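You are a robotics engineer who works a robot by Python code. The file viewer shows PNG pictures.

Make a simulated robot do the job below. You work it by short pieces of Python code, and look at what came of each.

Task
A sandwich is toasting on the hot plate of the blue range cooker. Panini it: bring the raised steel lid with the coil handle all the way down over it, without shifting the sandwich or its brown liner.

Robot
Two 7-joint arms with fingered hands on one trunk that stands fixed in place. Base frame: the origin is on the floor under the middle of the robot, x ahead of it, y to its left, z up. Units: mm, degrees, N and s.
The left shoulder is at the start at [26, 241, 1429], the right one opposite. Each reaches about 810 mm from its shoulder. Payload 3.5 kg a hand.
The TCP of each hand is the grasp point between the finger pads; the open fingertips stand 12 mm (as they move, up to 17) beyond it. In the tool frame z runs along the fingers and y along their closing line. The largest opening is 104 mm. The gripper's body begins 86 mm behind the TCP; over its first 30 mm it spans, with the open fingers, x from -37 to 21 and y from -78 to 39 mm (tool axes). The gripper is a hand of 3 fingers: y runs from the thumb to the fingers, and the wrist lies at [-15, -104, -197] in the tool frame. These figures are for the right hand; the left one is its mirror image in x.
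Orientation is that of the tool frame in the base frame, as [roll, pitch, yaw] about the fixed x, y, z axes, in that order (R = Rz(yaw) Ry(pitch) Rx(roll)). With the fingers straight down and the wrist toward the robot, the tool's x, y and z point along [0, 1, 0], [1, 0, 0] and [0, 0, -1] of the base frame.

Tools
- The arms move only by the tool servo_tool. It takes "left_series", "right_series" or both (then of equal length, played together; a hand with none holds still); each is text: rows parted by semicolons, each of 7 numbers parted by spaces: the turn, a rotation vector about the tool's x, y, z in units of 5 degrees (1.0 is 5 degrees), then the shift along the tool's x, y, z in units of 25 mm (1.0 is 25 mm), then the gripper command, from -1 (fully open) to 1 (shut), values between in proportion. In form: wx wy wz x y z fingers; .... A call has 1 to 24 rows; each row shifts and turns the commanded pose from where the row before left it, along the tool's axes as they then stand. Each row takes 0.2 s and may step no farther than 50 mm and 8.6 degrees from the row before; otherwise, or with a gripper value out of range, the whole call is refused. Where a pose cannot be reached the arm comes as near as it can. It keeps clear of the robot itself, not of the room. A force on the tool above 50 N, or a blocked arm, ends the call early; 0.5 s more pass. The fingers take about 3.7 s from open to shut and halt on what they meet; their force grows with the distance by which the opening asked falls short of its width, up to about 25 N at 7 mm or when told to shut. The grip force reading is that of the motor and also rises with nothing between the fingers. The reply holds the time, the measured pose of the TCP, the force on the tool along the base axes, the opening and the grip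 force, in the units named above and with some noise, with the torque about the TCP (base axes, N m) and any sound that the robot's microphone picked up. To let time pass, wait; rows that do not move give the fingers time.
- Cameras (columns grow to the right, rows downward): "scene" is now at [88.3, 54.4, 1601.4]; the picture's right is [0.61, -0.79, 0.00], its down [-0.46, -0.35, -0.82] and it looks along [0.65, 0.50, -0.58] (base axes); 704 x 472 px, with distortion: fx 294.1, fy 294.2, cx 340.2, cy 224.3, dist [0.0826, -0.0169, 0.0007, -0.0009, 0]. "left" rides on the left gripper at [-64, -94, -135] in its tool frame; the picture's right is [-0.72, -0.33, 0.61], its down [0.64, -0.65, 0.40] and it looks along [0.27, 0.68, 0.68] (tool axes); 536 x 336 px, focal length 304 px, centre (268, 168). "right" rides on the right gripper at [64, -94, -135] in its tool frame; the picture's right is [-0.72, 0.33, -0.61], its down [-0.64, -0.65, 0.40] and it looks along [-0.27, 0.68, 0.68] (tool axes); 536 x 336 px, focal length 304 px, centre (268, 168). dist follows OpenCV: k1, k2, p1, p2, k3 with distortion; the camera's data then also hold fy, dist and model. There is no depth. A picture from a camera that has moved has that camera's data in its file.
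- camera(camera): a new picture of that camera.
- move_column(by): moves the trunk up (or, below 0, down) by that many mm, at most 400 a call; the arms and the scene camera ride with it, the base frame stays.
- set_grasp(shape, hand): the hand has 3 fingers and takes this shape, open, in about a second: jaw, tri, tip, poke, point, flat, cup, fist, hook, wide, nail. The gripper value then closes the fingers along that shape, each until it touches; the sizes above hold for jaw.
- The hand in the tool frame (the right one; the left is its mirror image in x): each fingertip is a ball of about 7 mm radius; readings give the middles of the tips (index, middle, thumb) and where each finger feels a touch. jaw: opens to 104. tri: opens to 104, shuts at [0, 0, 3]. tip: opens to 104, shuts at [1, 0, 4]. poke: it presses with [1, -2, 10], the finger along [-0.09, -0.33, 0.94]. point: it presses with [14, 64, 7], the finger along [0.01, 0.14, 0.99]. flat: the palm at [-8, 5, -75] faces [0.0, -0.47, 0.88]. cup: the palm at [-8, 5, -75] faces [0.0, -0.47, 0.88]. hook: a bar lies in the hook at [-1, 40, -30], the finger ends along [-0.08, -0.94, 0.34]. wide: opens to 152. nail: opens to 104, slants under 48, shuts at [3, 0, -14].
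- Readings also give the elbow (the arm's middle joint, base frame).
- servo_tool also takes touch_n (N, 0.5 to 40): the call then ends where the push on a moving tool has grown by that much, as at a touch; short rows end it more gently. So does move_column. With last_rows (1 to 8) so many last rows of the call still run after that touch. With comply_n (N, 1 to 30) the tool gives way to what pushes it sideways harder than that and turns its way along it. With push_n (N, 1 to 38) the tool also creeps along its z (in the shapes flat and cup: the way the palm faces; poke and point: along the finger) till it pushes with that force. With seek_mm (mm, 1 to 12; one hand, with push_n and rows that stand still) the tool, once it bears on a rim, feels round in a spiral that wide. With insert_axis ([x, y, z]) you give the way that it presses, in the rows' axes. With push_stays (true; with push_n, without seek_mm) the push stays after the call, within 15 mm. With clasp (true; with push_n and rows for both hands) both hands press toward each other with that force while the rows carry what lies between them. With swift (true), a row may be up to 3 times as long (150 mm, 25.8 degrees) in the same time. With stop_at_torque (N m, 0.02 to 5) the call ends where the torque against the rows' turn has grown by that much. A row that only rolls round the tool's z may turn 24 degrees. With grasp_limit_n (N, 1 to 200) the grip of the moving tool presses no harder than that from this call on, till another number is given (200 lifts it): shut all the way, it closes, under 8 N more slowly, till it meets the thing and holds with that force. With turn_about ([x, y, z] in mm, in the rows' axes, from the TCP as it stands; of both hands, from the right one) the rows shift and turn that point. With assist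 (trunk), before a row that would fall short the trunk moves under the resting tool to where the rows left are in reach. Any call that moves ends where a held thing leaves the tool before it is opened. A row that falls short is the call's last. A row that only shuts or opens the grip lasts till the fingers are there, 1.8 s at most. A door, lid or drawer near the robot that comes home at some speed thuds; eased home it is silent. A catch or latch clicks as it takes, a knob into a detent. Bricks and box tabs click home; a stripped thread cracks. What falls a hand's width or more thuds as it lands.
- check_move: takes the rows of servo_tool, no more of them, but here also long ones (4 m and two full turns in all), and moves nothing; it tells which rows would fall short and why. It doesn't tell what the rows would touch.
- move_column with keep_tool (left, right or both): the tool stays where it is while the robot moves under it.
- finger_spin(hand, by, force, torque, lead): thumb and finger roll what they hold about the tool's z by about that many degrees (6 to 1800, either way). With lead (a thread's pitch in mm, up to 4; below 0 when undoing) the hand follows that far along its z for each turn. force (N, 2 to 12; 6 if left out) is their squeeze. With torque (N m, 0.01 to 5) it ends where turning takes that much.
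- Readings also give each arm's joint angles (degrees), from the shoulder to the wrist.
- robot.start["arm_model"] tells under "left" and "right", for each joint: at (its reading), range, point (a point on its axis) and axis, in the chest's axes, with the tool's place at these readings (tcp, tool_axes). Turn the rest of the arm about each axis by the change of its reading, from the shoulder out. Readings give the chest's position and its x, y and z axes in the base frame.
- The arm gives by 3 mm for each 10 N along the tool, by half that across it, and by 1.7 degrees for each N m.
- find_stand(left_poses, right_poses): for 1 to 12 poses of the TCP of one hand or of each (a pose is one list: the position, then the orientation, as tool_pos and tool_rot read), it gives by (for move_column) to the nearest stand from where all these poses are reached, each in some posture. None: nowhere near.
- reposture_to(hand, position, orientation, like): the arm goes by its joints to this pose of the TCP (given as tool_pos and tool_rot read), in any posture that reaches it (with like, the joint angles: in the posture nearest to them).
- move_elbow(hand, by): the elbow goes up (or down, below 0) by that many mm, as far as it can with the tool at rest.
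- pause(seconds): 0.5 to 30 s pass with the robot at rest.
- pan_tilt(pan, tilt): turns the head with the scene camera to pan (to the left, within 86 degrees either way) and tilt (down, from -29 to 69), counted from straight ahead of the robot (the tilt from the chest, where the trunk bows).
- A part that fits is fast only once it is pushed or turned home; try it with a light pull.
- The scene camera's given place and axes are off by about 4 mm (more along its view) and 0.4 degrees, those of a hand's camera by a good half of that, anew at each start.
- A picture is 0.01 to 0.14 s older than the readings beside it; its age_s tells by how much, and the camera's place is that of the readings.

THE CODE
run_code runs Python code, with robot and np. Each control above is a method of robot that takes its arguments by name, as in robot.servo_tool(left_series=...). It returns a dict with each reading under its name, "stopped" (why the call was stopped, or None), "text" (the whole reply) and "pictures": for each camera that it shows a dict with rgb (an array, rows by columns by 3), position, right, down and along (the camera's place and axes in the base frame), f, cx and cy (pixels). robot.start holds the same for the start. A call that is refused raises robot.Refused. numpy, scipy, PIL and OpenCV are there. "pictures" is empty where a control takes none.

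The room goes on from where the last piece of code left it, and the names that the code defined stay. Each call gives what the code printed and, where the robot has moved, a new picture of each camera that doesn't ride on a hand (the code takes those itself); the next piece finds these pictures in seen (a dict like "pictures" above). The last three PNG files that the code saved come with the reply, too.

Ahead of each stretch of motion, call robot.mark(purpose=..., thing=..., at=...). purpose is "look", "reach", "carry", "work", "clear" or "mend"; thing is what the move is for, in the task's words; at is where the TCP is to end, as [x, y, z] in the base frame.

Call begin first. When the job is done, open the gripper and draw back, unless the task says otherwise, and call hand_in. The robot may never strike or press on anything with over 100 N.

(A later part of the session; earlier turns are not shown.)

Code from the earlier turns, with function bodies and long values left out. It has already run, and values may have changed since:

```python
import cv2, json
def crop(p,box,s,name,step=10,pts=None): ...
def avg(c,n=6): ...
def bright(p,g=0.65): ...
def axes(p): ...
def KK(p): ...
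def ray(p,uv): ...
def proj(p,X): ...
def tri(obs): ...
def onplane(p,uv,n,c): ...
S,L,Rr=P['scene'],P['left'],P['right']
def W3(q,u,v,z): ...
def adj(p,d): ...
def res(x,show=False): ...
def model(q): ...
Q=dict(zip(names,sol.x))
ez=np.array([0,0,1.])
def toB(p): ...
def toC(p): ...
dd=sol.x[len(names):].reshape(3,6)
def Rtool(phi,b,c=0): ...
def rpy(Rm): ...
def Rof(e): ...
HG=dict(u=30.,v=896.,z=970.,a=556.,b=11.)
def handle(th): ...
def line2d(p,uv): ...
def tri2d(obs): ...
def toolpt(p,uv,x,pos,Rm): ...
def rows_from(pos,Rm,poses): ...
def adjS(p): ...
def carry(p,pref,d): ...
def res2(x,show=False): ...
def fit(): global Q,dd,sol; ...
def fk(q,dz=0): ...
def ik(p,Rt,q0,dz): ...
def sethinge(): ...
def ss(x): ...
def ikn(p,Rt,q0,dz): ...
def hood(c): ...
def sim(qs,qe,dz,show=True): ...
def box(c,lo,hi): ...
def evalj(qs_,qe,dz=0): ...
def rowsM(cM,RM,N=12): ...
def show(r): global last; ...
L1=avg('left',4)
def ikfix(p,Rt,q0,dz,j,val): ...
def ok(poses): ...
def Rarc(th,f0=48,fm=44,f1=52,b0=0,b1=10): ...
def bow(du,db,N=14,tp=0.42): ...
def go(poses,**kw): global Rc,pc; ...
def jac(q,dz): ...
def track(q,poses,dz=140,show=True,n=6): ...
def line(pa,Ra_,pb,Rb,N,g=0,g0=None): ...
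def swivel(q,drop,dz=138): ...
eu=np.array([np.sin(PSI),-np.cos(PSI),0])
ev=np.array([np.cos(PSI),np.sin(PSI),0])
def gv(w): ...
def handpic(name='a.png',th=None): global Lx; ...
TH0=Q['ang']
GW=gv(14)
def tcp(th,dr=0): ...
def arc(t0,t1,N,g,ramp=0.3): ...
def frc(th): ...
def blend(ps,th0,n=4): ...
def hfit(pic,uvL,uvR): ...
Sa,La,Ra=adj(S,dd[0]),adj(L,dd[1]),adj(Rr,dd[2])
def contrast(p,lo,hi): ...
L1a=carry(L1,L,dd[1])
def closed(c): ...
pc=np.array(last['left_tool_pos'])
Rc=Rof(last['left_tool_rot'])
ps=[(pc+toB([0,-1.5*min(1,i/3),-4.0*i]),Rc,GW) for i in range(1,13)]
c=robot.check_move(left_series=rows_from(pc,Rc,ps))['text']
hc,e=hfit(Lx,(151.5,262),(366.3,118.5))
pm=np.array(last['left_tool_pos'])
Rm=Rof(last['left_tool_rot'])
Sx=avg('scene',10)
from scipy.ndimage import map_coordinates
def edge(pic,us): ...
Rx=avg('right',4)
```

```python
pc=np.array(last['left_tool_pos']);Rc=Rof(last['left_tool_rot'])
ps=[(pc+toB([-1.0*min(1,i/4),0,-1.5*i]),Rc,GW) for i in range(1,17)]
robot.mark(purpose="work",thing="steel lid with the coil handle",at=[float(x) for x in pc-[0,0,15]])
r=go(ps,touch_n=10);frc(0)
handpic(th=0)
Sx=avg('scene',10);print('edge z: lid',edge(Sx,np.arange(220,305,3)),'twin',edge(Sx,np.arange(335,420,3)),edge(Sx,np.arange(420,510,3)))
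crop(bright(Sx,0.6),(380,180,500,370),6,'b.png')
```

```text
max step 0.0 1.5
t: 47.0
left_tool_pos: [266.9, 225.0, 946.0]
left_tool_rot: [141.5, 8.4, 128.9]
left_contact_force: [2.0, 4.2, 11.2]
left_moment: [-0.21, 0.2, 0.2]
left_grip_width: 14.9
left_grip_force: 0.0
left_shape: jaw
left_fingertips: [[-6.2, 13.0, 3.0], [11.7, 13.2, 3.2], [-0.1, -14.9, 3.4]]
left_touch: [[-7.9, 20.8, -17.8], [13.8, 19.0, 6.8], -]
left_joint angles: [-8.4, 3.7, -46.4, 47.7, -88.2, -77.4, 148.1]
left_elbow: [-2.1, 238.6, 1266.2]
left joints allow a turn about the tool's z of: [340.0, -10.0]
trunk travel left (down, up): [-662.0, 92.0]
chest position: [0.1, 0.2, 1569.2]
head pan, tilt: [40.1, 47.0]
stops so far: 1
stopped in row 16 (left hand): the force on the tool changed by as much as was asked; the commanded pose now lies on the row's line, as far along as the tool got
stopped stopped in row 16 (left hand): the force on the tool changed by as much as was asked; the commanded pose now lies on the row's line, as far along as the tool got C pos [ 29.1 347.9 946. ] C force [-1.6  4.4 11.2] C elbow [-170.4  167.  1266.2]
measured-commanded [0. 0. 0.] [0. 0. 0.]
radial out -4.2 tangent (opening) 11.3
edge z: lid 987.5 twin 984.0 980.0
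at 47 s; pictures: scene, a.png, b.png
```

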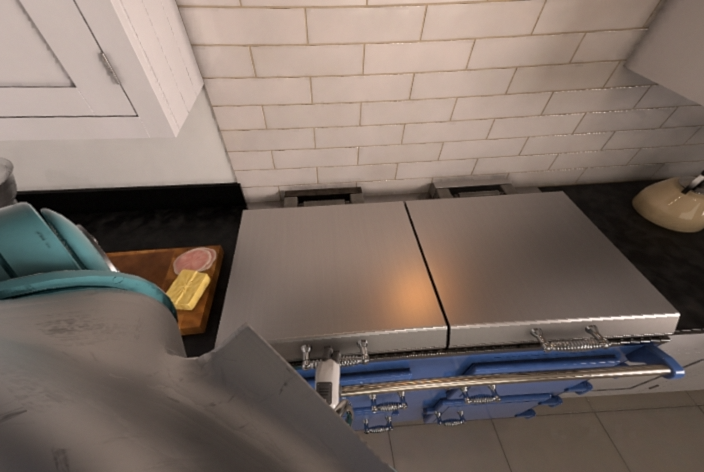

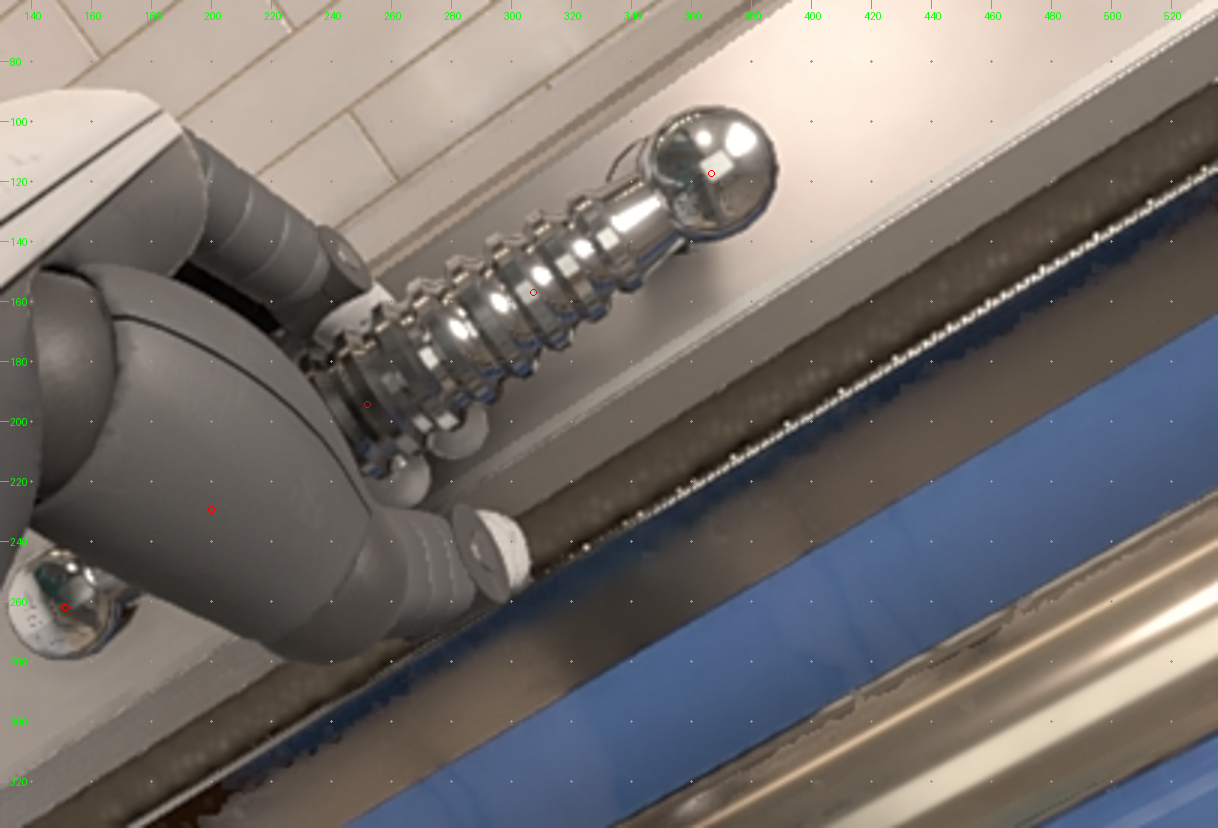

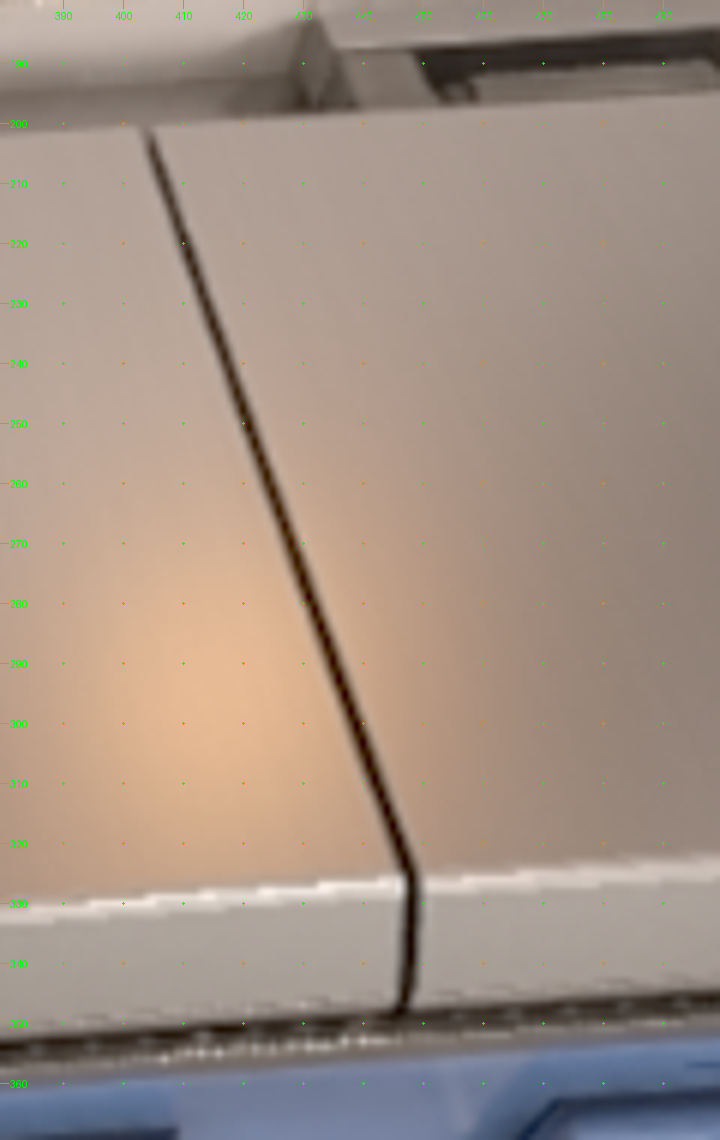

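```python
pc=np.array(last['left_tool_pos']);Rc=Rof(last['left_tool_rot'])
tip0=pc+Rc@[0,14,3.5];c0=toC(tip0);print(c0)
way=[(0,3,14),(-.5,7,18),(-1,12,22),(-1,18,27),(-1.5,25,32),(-3,34,37),(-7,45,42),(-12,57,47),(-16,69,52),(-18,79,57)]
ps=[(toB(c0+[0,dv,dz])-Rc@[0,w/2+7,3.5],Rc,gv(w)) for dv,dz,w in way]
for p,_,g_ in ps:
    w=(1-g_)*52;print(toC(p),'thumb',toC(p+Rc@[0,-w/2-8,3]),'IP',toC(p+Rc@[0,-29-(w-14)*.29,-21]))
c=robot.check_move(left_series=rows_from(pc,Rc,ps))['text'];print(c)
if 'every row' in c:
    robot.mark(purpose="clear",thing="coil handle of the steel lid",at=[float(x) for x in ps[-1][0]])
    r=go(ps)
    handpic(th=0)
    Sx=avg('scene',10);print('edge z: lid',edge(Sx,np.arange(220,305,3)),'twin',edge(Sx,np.arange(335,420,3)),edge(Sx,np.arange(420,510,3)))
    crop(bright(Sx,0.6),(380,180,500,370),6,'b.png')
```

```text
[ 29.7 361.  951.9]
[ 29.1 347.9 949. ] thumb [ 29.8 337.9 937.4] IP [ 25.6 312.3 947.4]
[ 29.2 345.8 951.8] thumb [ 29.8 334.2 939. ] IP [ 25.7 309.3 949.5]
[ 29.2 343.7 955.5] thumb [ 29.9 330.6 941.5] IP [ 25.7 306.3 952.5]
[ 29.2 341.7 960. ] thumb [ 29.9 326.6 944.4] IP [ 25.7 303.2 956.1]
[ 29.2 339.3 965.5] thumb [ 30.  322.2 948.4] IP [ 25.7 299.6 960.6]
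[ 29.2 335.8 972.9] thumb [ 30.  316.8 954.3] IP [ 25.8 295.  967.2]
[ 29.3 329.8 982.4] thumb [ 30.  308.8 962.2] IP [ 25.8 287.8 975.8]
[ 29.3 322.9 992.8] thumb [ 30.1 299.9 971.1] IP [ 25.8 279.7 985.3]
[  29.3  316.9 1003.3] thumb [ 30.1 291.9 980. ] IP [ 25.9 272.6 994.9]
[  29.3  312.9 1011.8] thumb [ 30.2 286.  987. ] IP [  25.9  267.5 1002.5]
every row is in reach
left fingertips at the last pose, as now bent (base frame): [[254.0, 204.0, 1013.0], [244.0, 217.0, 1011.0], [235.0, 193.0, 995.0]]
max step 0.0 12.6
t: 50.2
left_tool_pos: [241.9, 199.0, 1006.9]
left_tool_rot: [141.7, 8.1, 128.6]
left_contact_force: [-0.2, -0.6, 0.2]
left_moment: [0.05, 0.02, -0.03]
left_grip_width: 55.3
left_grip_force: 0.0
left_shape: jaw
left_fingertips: [[-6.0, 35.5, 4.0], [11.4, 35.1, 4.3], [-0.6, -36.6, 3.8]]
left_joint angles: [-19.0, 8.6, -46.8, 73.8, -88.4, -81.1, 132.3]
left_elbow: [-57.6, 265.4, 1275.9]
left joints allow a turn about the tool's z of: [330.0, -30.0]
trunk travel left (down, up): [-662.0, 92.0]
chest position: [0.6, 0.2, 1569.2]
head pan, tilt: [40.1, 47.0]
stops so far: 1
stopped None C pos [  29.9  311.8 1006.9] C force [ 0.3 -0.6  0.2] C elbow [-228.6  146.6 1275.9]
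measured-commanded [ 0.6 -1.1 -4.9] [-0.2  0.3 -0.3]
edge z: lid 999.0 twin 984.5 980.5
at 50 s; pictures: scene, a.png, b.png
```

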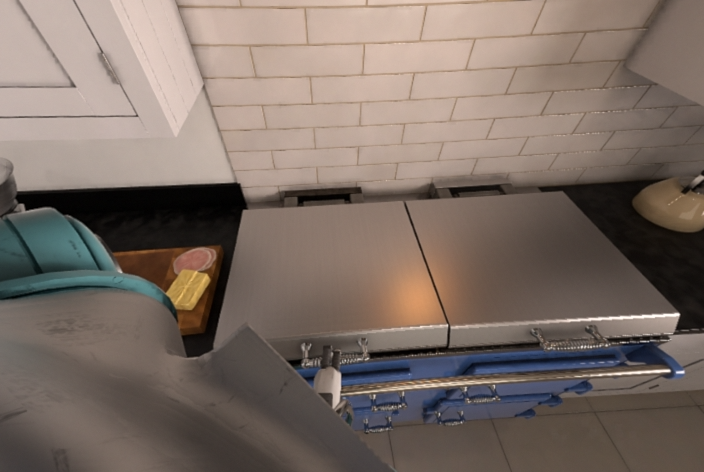

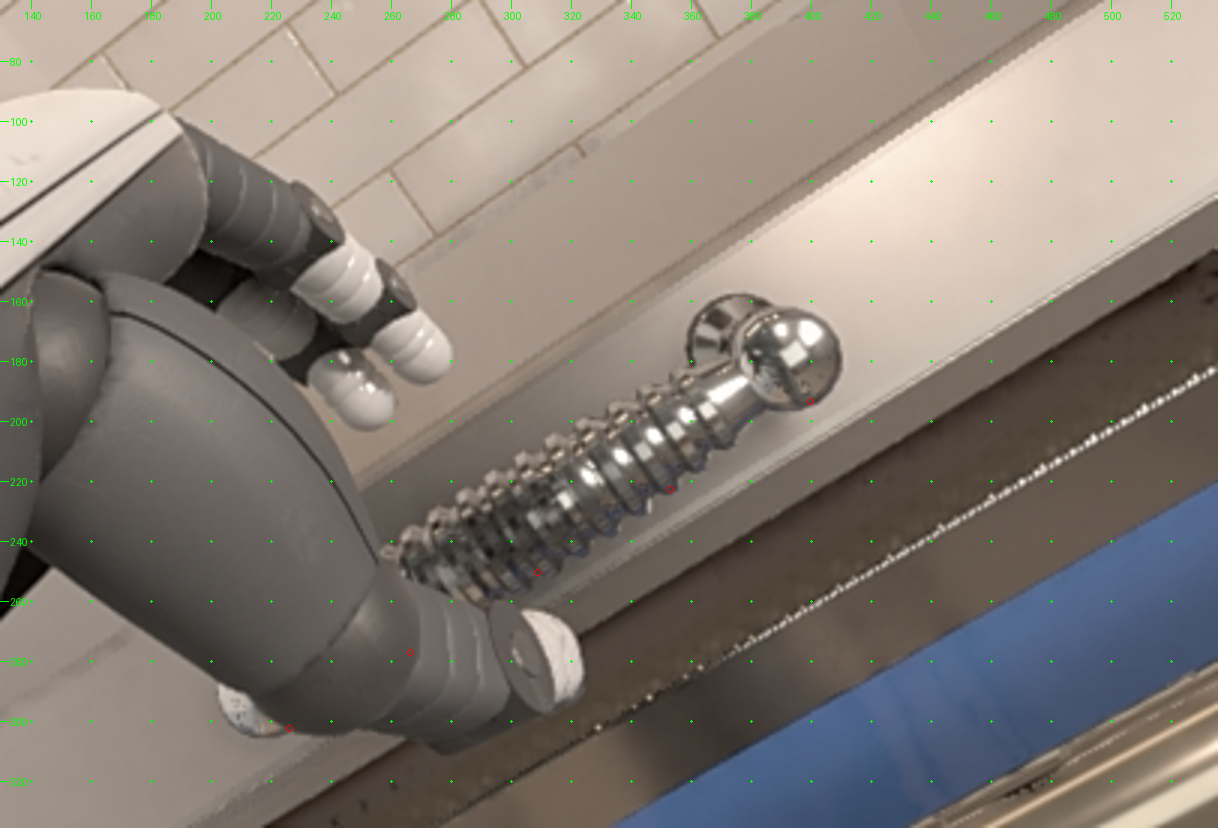

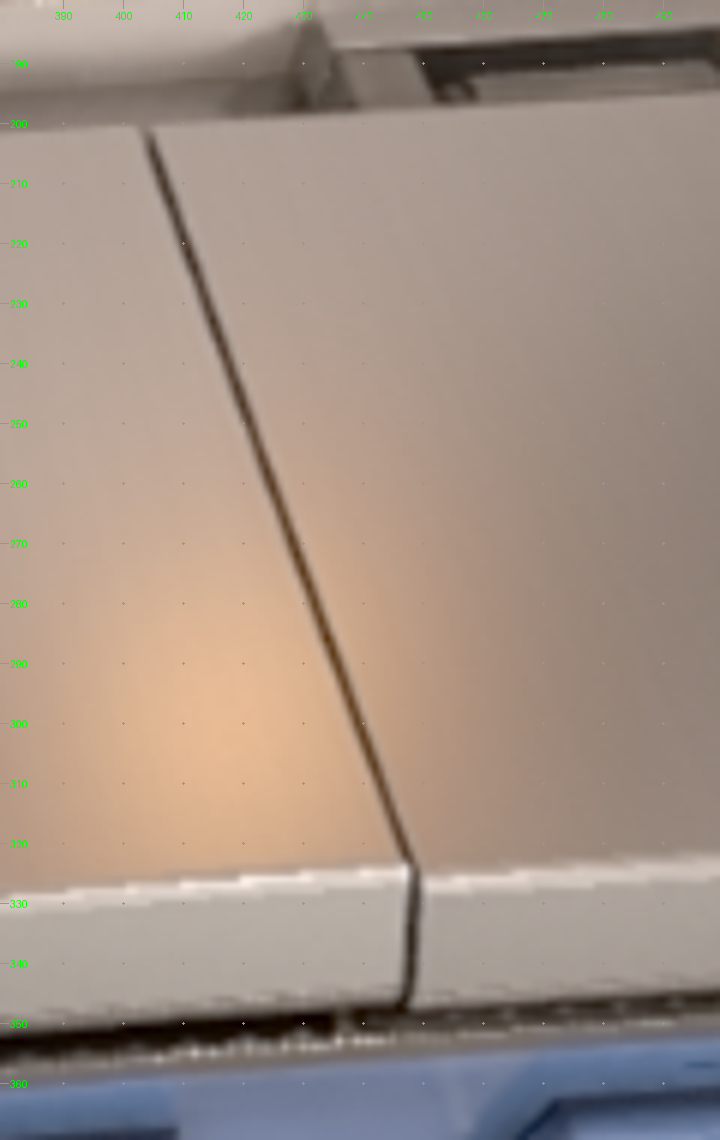

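```python
La0=Lx
r=robot.pause(seconds=2);print(r['left_tool_pos'],r['left_contact_force'])
handpic(th=0)
def gray(p): return np.asarray(p['rgb'],np.float32).mean(2)
print('handle shift px',cv2.phaseCorrelate(gray(La0)[140:250,300:430].copy(),gray(Lx)[140:250,300:430].copy()),'bg',cv2.phaseCorrelate(gray(La0)[0:90,150:350].copy(),gray(Lx)[0:90,150:350].copy()))
print(toC(onplane(carry(Lx,L,dd[1]),(393,179),ev,339)))
Sx=avg('scene',10);print('edge z: lid',edge(Sx,np.arange(220,305,3)),'twin',edge(Sx,np.arange(335,420,3)),edge(Sx,np.arange(420,510,3)))
```

```text
[241.8, 199.0, 1007.0] [-0.8, 0.0, 0.4]
handle shift px ((0.2888544844161345, 0.10690370432101304), 1.0592150389117958) bg ((-0.06122980395792865, -0.18275274173297618), 0.9989842822286817)
[100.1 339.  983.2]
edge z: lid 999.0 twin 984.5 980.5
at 52 s; pictures: scene, a.png
```

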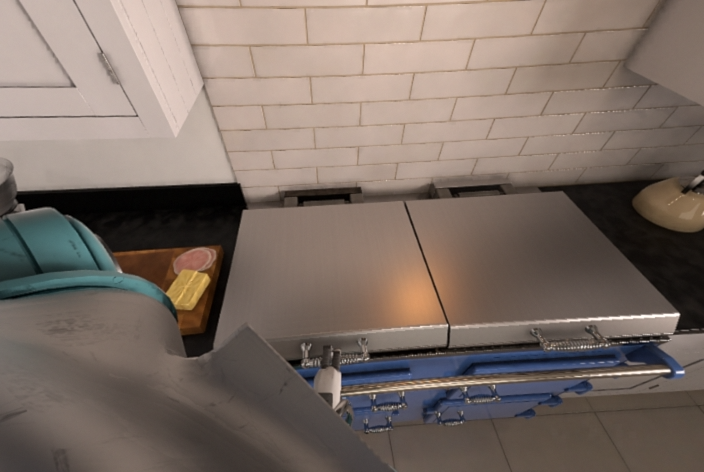

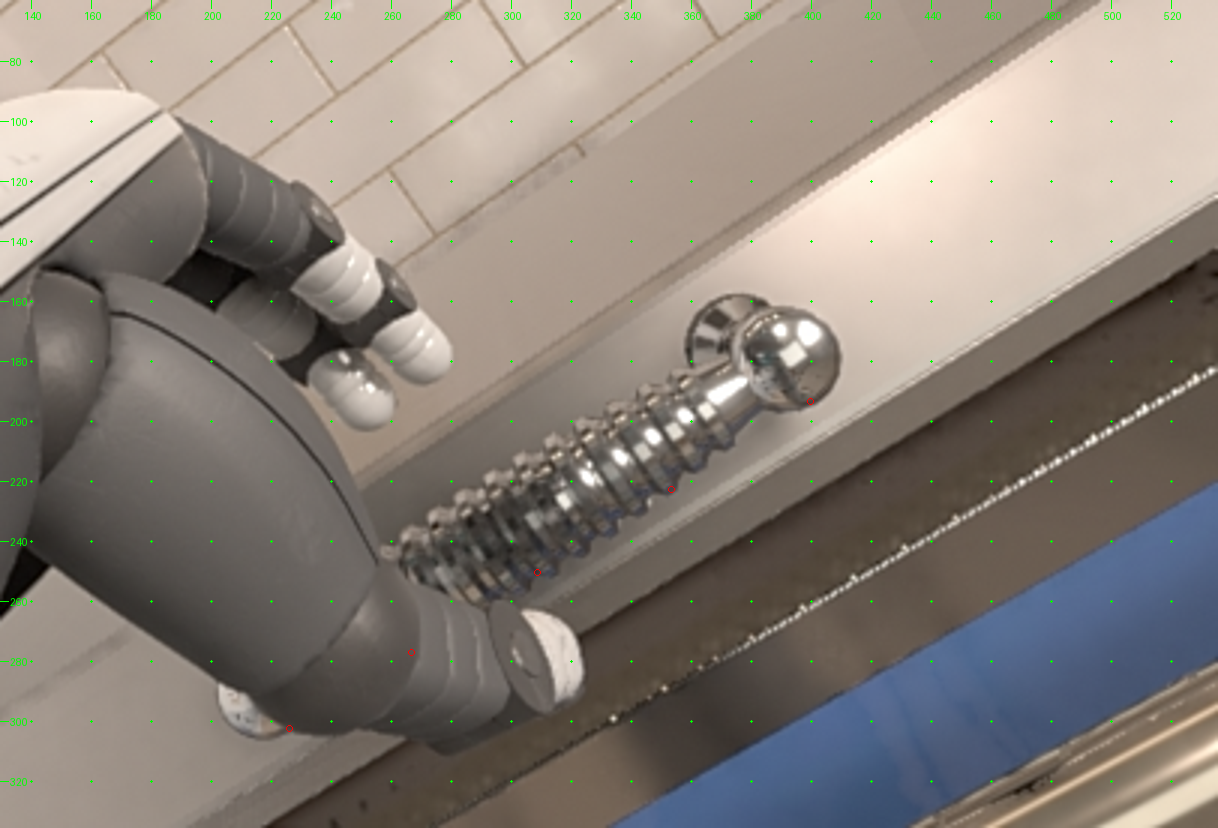

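```python
pc=np.array(last['left_tool_pos']);Rc=Rof(last['left_tool_rot'])
T=np.array([toC(pc+Rc@np.array(t)) for t in last['left_fingertips']]);print(T)
dv=339-T[:2,1].mean()
dzs=np.cumsum([4,5,5,4,3]+[2]*14)
ps=[(pc+toB([0,dv*min(1,(i+1)/3),-d]),Rc,gv(57)) for i,d in enumerate(dzs)]
c=robot.check_move(left_series=rows_from(pc,Rc,ps))['text'];print(c)
if 'every row' in c:
    robot.mark(purpose="work",thing="steel lid with the coil handle",at=[float(x) for x in pc+toB([0,dv,-35])])
    r=go(ps,touch_n=15);frc(0)
    handpic(th=0)
    Sx=avg('scene',10);print('edge z: lid',edge(Sx,np.arange(220,305,3)),'twin',edge(Sx,np.arange(335,420,3)),edge(Sx,np.arange(420,510,3)))
```

```text
[[  36.5  341.6 1026.4]
 [  19.4  343.4 1023.5]
 [  31.2  285.1  981.6]]
every row is in reach
left fingertips at the last pose, as now bent (base frame): [[265.0, 215.0, 977.0], [255.0, 228.0, 974.0], [221.0, 180.0, 933.0]]
max step 0.0 5.1
t: 56.8
left_tool_pos: [240.7, 198.1, 970.5]
left_tool_rot: [140.3, 7.9, 128.7]
left_contact_force: [0.6, 2.9, 10.4]
left_moment: [0.3, -0.15, 0.02]
left_grip_width: 56.6
left_grip_force: 0.0
left_shape: jaw
left_fingertips: [[-6.0, 35.5, 4.0], [10.3, 35.9, 4.5], [0.5, -36.6, 2.8]]
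left_touch: [[-5.3, 31.8, 8.2], [13.2, 34.2, 10.0], -]
left_joint angles: [-13.6, 3.4, -47.7, 55.8, -90.3, -82.0, 143.0]
left_elbow: [-33.8, 235.7, 1269.3]
left joints allow a turn about the tool's z of: [340.0, -10.0]
trunk travel left (down, up): [-662.0, 92.0]
chest position: [0.0, 0.2, 1569.2]
head pan, tilt: [40.1, 47.0]
stops so far: 1
stopped in row 19 (left hand): the force on the tool changed by as much as was asked; the commanded pose now lies on the row's line, as far along as the tool got
stopped stopped in row 19 (left hand): the force on the tool changed by as much as was asked; the commanded pose now lies on the row's line, as far along as the tool got C pos [ 29.7 310.3 970.5] C force [-1.6  2.5 10.4] C elbow [-190.8  142.5 1269.3]
measured-commanded [0. 0. 0.] [0. 0. 0.]
radial out -2.3 tangent (opening) 10.4
edge z: lid 988.0 twin 984.0 980.0
at 57 s; pictures: scene, a.png
```

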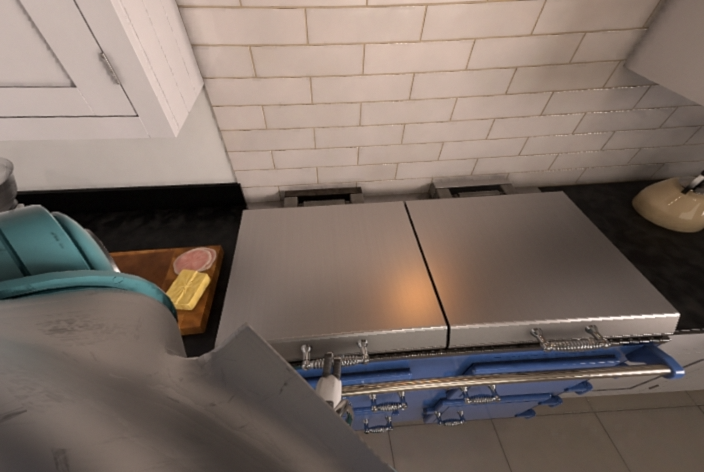

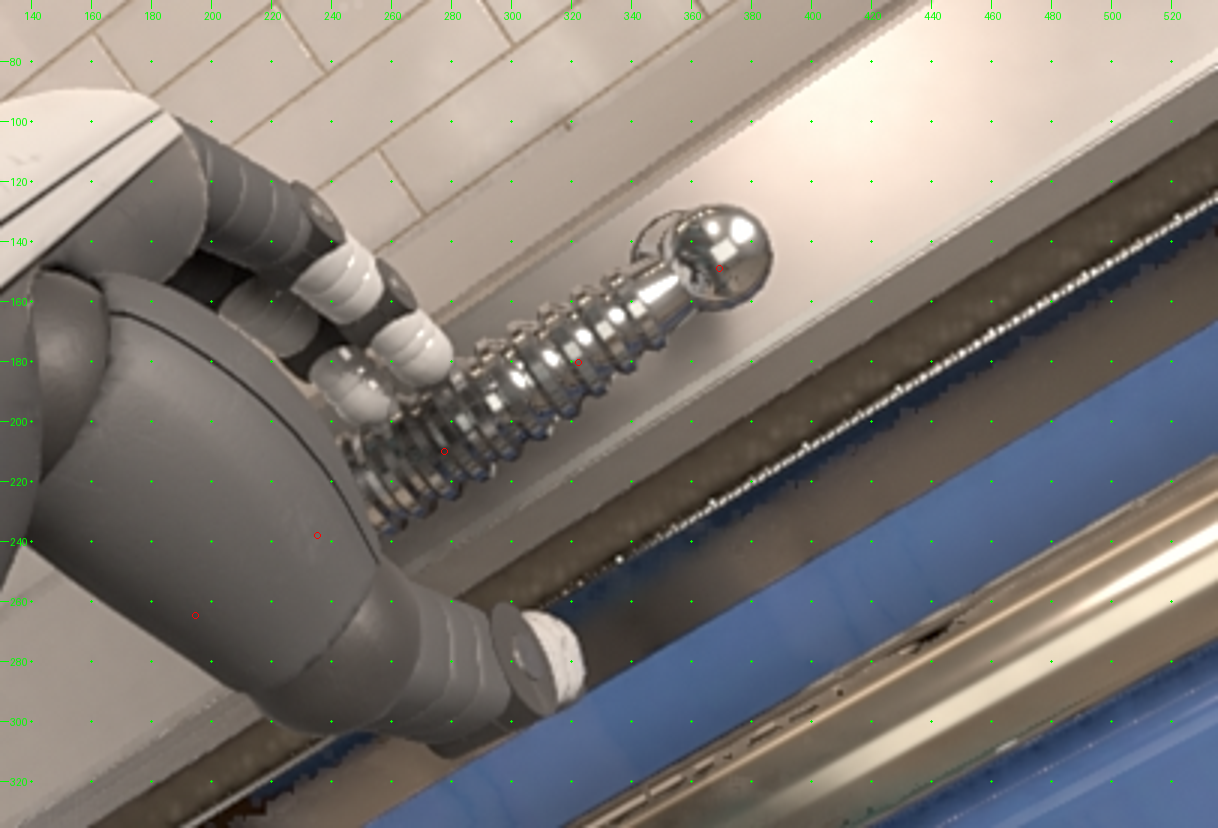

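```python
pc=np.array(last['left_tool_pos']);Rc=Rof(last['left_tool_rot'])
dzs=[3,8,16,28,46,70,96,120,140,153,160]
ws=[57,57,57,57,64,72,80,88,96,104,104]
ps=[(pc+toB([-20*ss((d-16)/144),-20*ss((d-16)/144),d]),Rc,gv(w)) for d,w in zip(dzs,ws)]
c=robot.check_move(left_series=rows_from(pc,Rc,ps))['text'];print(c)
track(last['left_joint angles'],ps[4::3],140)
if 'every row' in c:
    robot.mark(purpose="clear",thing="coil handle of the steel lid",at=[float(x) for x in ps[-1][0]])
    r=go(ps)
    Lx=avg('left',4);crop(bright(Lx,0.8),(0,0,536,336),2,'a.png',step=40,pts=proj(carry(Lx,L,dd[1]),[handle(0)+eu*Q['hs']*k for k in (-1,0,1)]))
    Sx=avg('scene',10);print('edge z: lid',edge(Sx,np.arange(220,305,3)),'twin',edge(Sx,np.arange(335,420,3)),edge(Sx,np.arange(420,510,3)))
    crop(bright(Sx,0.7),(150,160,704,420),3,'b.png',step=40)
```

```text
left hand would fall short: row 8, 9, 10, 11 (row 8: the arm would meet the robot's body; short by 25.0 mm and 0.0 degrees; no clear posture reaches the last pose from here; it does with the tool turned by [1.0, -14.0, -5.0] degrees about the base axes; with assist the robot looks for a place from which the rows are in reach)
left fingertips at the last pose, as now bent (base frame): [[240.0, 217.0, 1145.0], [230.0, 232.0, 1142.0], [195.0, 182.0, 1101.0]]
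   [-19.5   8.6 -47.4  75.  -90.1 -83.  132.1] [-231.1  143.5 1280.1] 0.0
   [-28.2  14.3 -48.2  97.9 -91.2 -85.6 119. ] [-280.8  135.1 1300.1] 0.0
   [-31.5  16.2 -48.8 108.2 -92.1 -86.6 112.3] [-298.   131.8 1309.7] 0.0
at 57 s; pictures: scene
```

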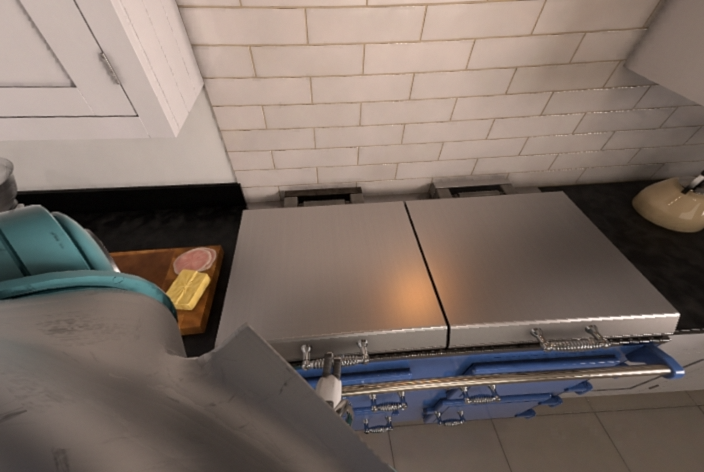

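```python
dzs=[3,8,16,28,46,70,96,122,145,161,170]
ps=[(pc+toB([-60*ss((d-8)/162),20*ss((d-8)/162),d]),Rc,gv(w)) for d,w in zip(dzs,ws)]
c=robot.check_move(left_series=rows_from(pc,Rc,ps))['text'];print(c)
track(last['left_joint angles'],ps[4::3],140)
if 'every row' in c:
    robot.mark(purpose="clear",thing="coil handle of the steel lid",at=[float(x) for x in ps[-1][0]])
    r=go(ps)
    Lx=avg('left',4);crop(bright(Lx,0.8),(0,0,536,336),2,'a.png',step=40,pts=proj(carry(Lx,L,dd[1]),[handle(0)+eu*Q['hs']*k for k in (-1,0,1)]))
    Sx=avg('scene',10);print('edge z: lid',edge(Sx,np.arange(220,305,3)),'twin',edge(Sx,np.arange(335,420,3)),edge(Sx,np.arange(420,510,3)))
    crop(bright(Sx,0.7),(150,160,704,420),3,'b.png',step=40)
```

```text
every row is in reach
left fingertips at the last pose, as now bent (base frame): [[240.0, 274.0, 1154.0], [231.0, 288.0, 1151.0], [196.0, 239.0, 1110.0]]
   [-19.9   9.8 -47.   75.9 -89.8 -82.6 132.3] [-236.6  146.6 1281.2] 0.0
   [-30.2  20.9 -44.9 102.3 -87.8 -83.5 120.7] [-308.4  156.8 1311.5] 0.0
   [-34.9  25.4 -44.  115.3 -87.2 -84.7 114. ] [-335.6  161.8 1329.5] 0.0
max step 0.0 30.0
t: 59.4
left_tool_pos: [213.2, 256.4, 1135.9]
left_tool_rot: [141.9, 7.8, 128.7]
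left_contact_force: [-0.9, 0.4, 0.2]
left_moment: [-0.02, -0.03, 0.02]
left_grip_width: 98.3
left_grip_force: 0.1
left_shape: jaw
left_fingertips: [[-5.5, 57.5, 2.9], [10.9, 58.5, 4.1], [-0.3, -59.7, 2.3]]
left_joint angles: [-35.9, 25.5, -42.3, 116.2, -84.9, -82.6, 112.9]
left_elbow: [-127.3, 351.0, 1328.5]
left joints allow a turn about the tool's z of: [300.0, -50.0]
trunk travel left (down, up): [-662.0, 92.0]
chest position: [0.4, 0.2, 1569.2]
head pan, tilt: [40.1, 47.0]
stops so far: 1
stopped None C pos [ -31.   332.  1135.9] C force [-0.9 -0.4  0.2] C elbow [-338.4  157.7 1328.5]
measured-commanded [-0.7  1.7 -4.6] [-1.6  0.3 -0.2]
edge z: lid 998.0 twin 984.5 980.5
at 59 s; pictures: scene, a.png, b.png
```

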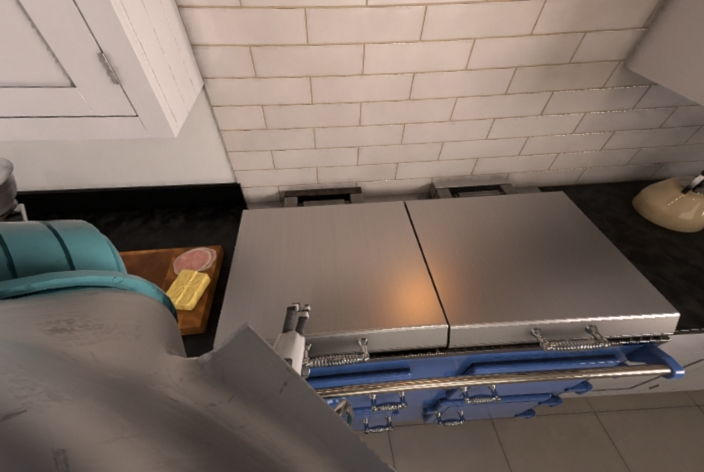

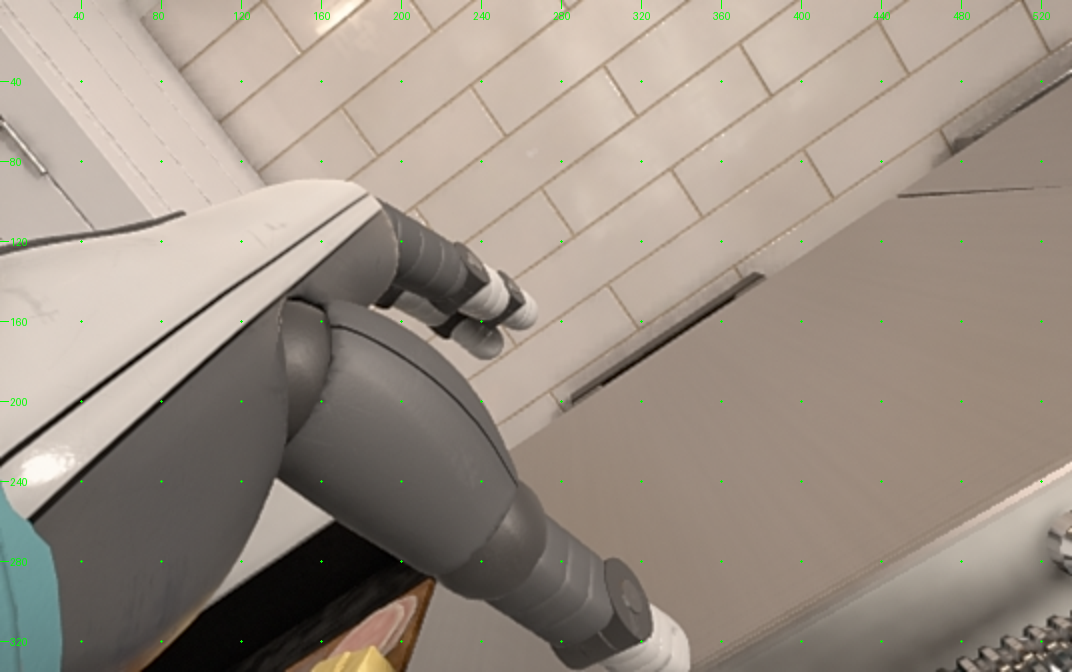

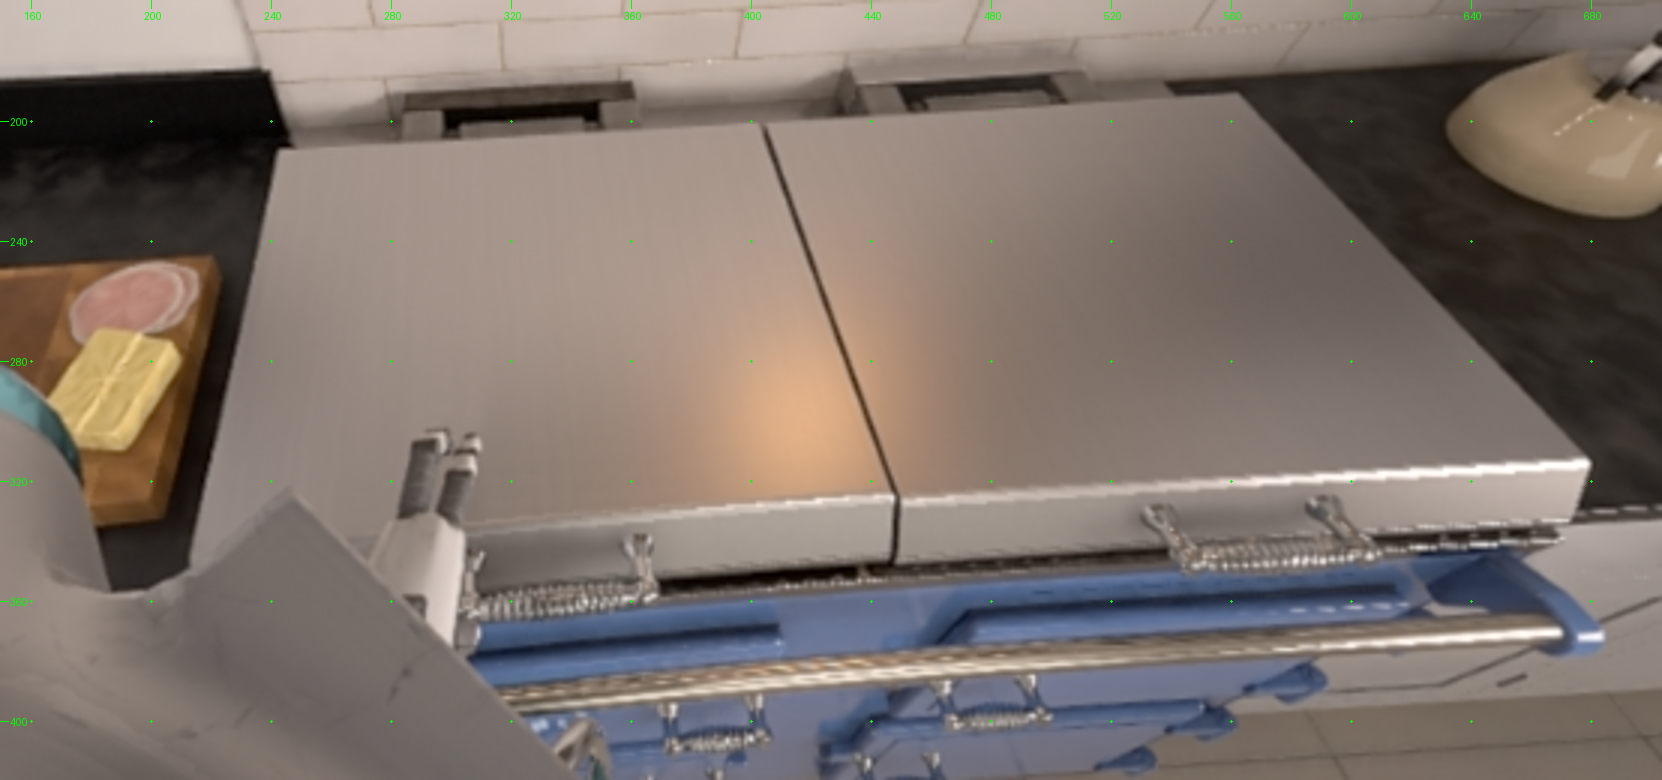

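Request:
hand_in()

```text
Handed in.
```

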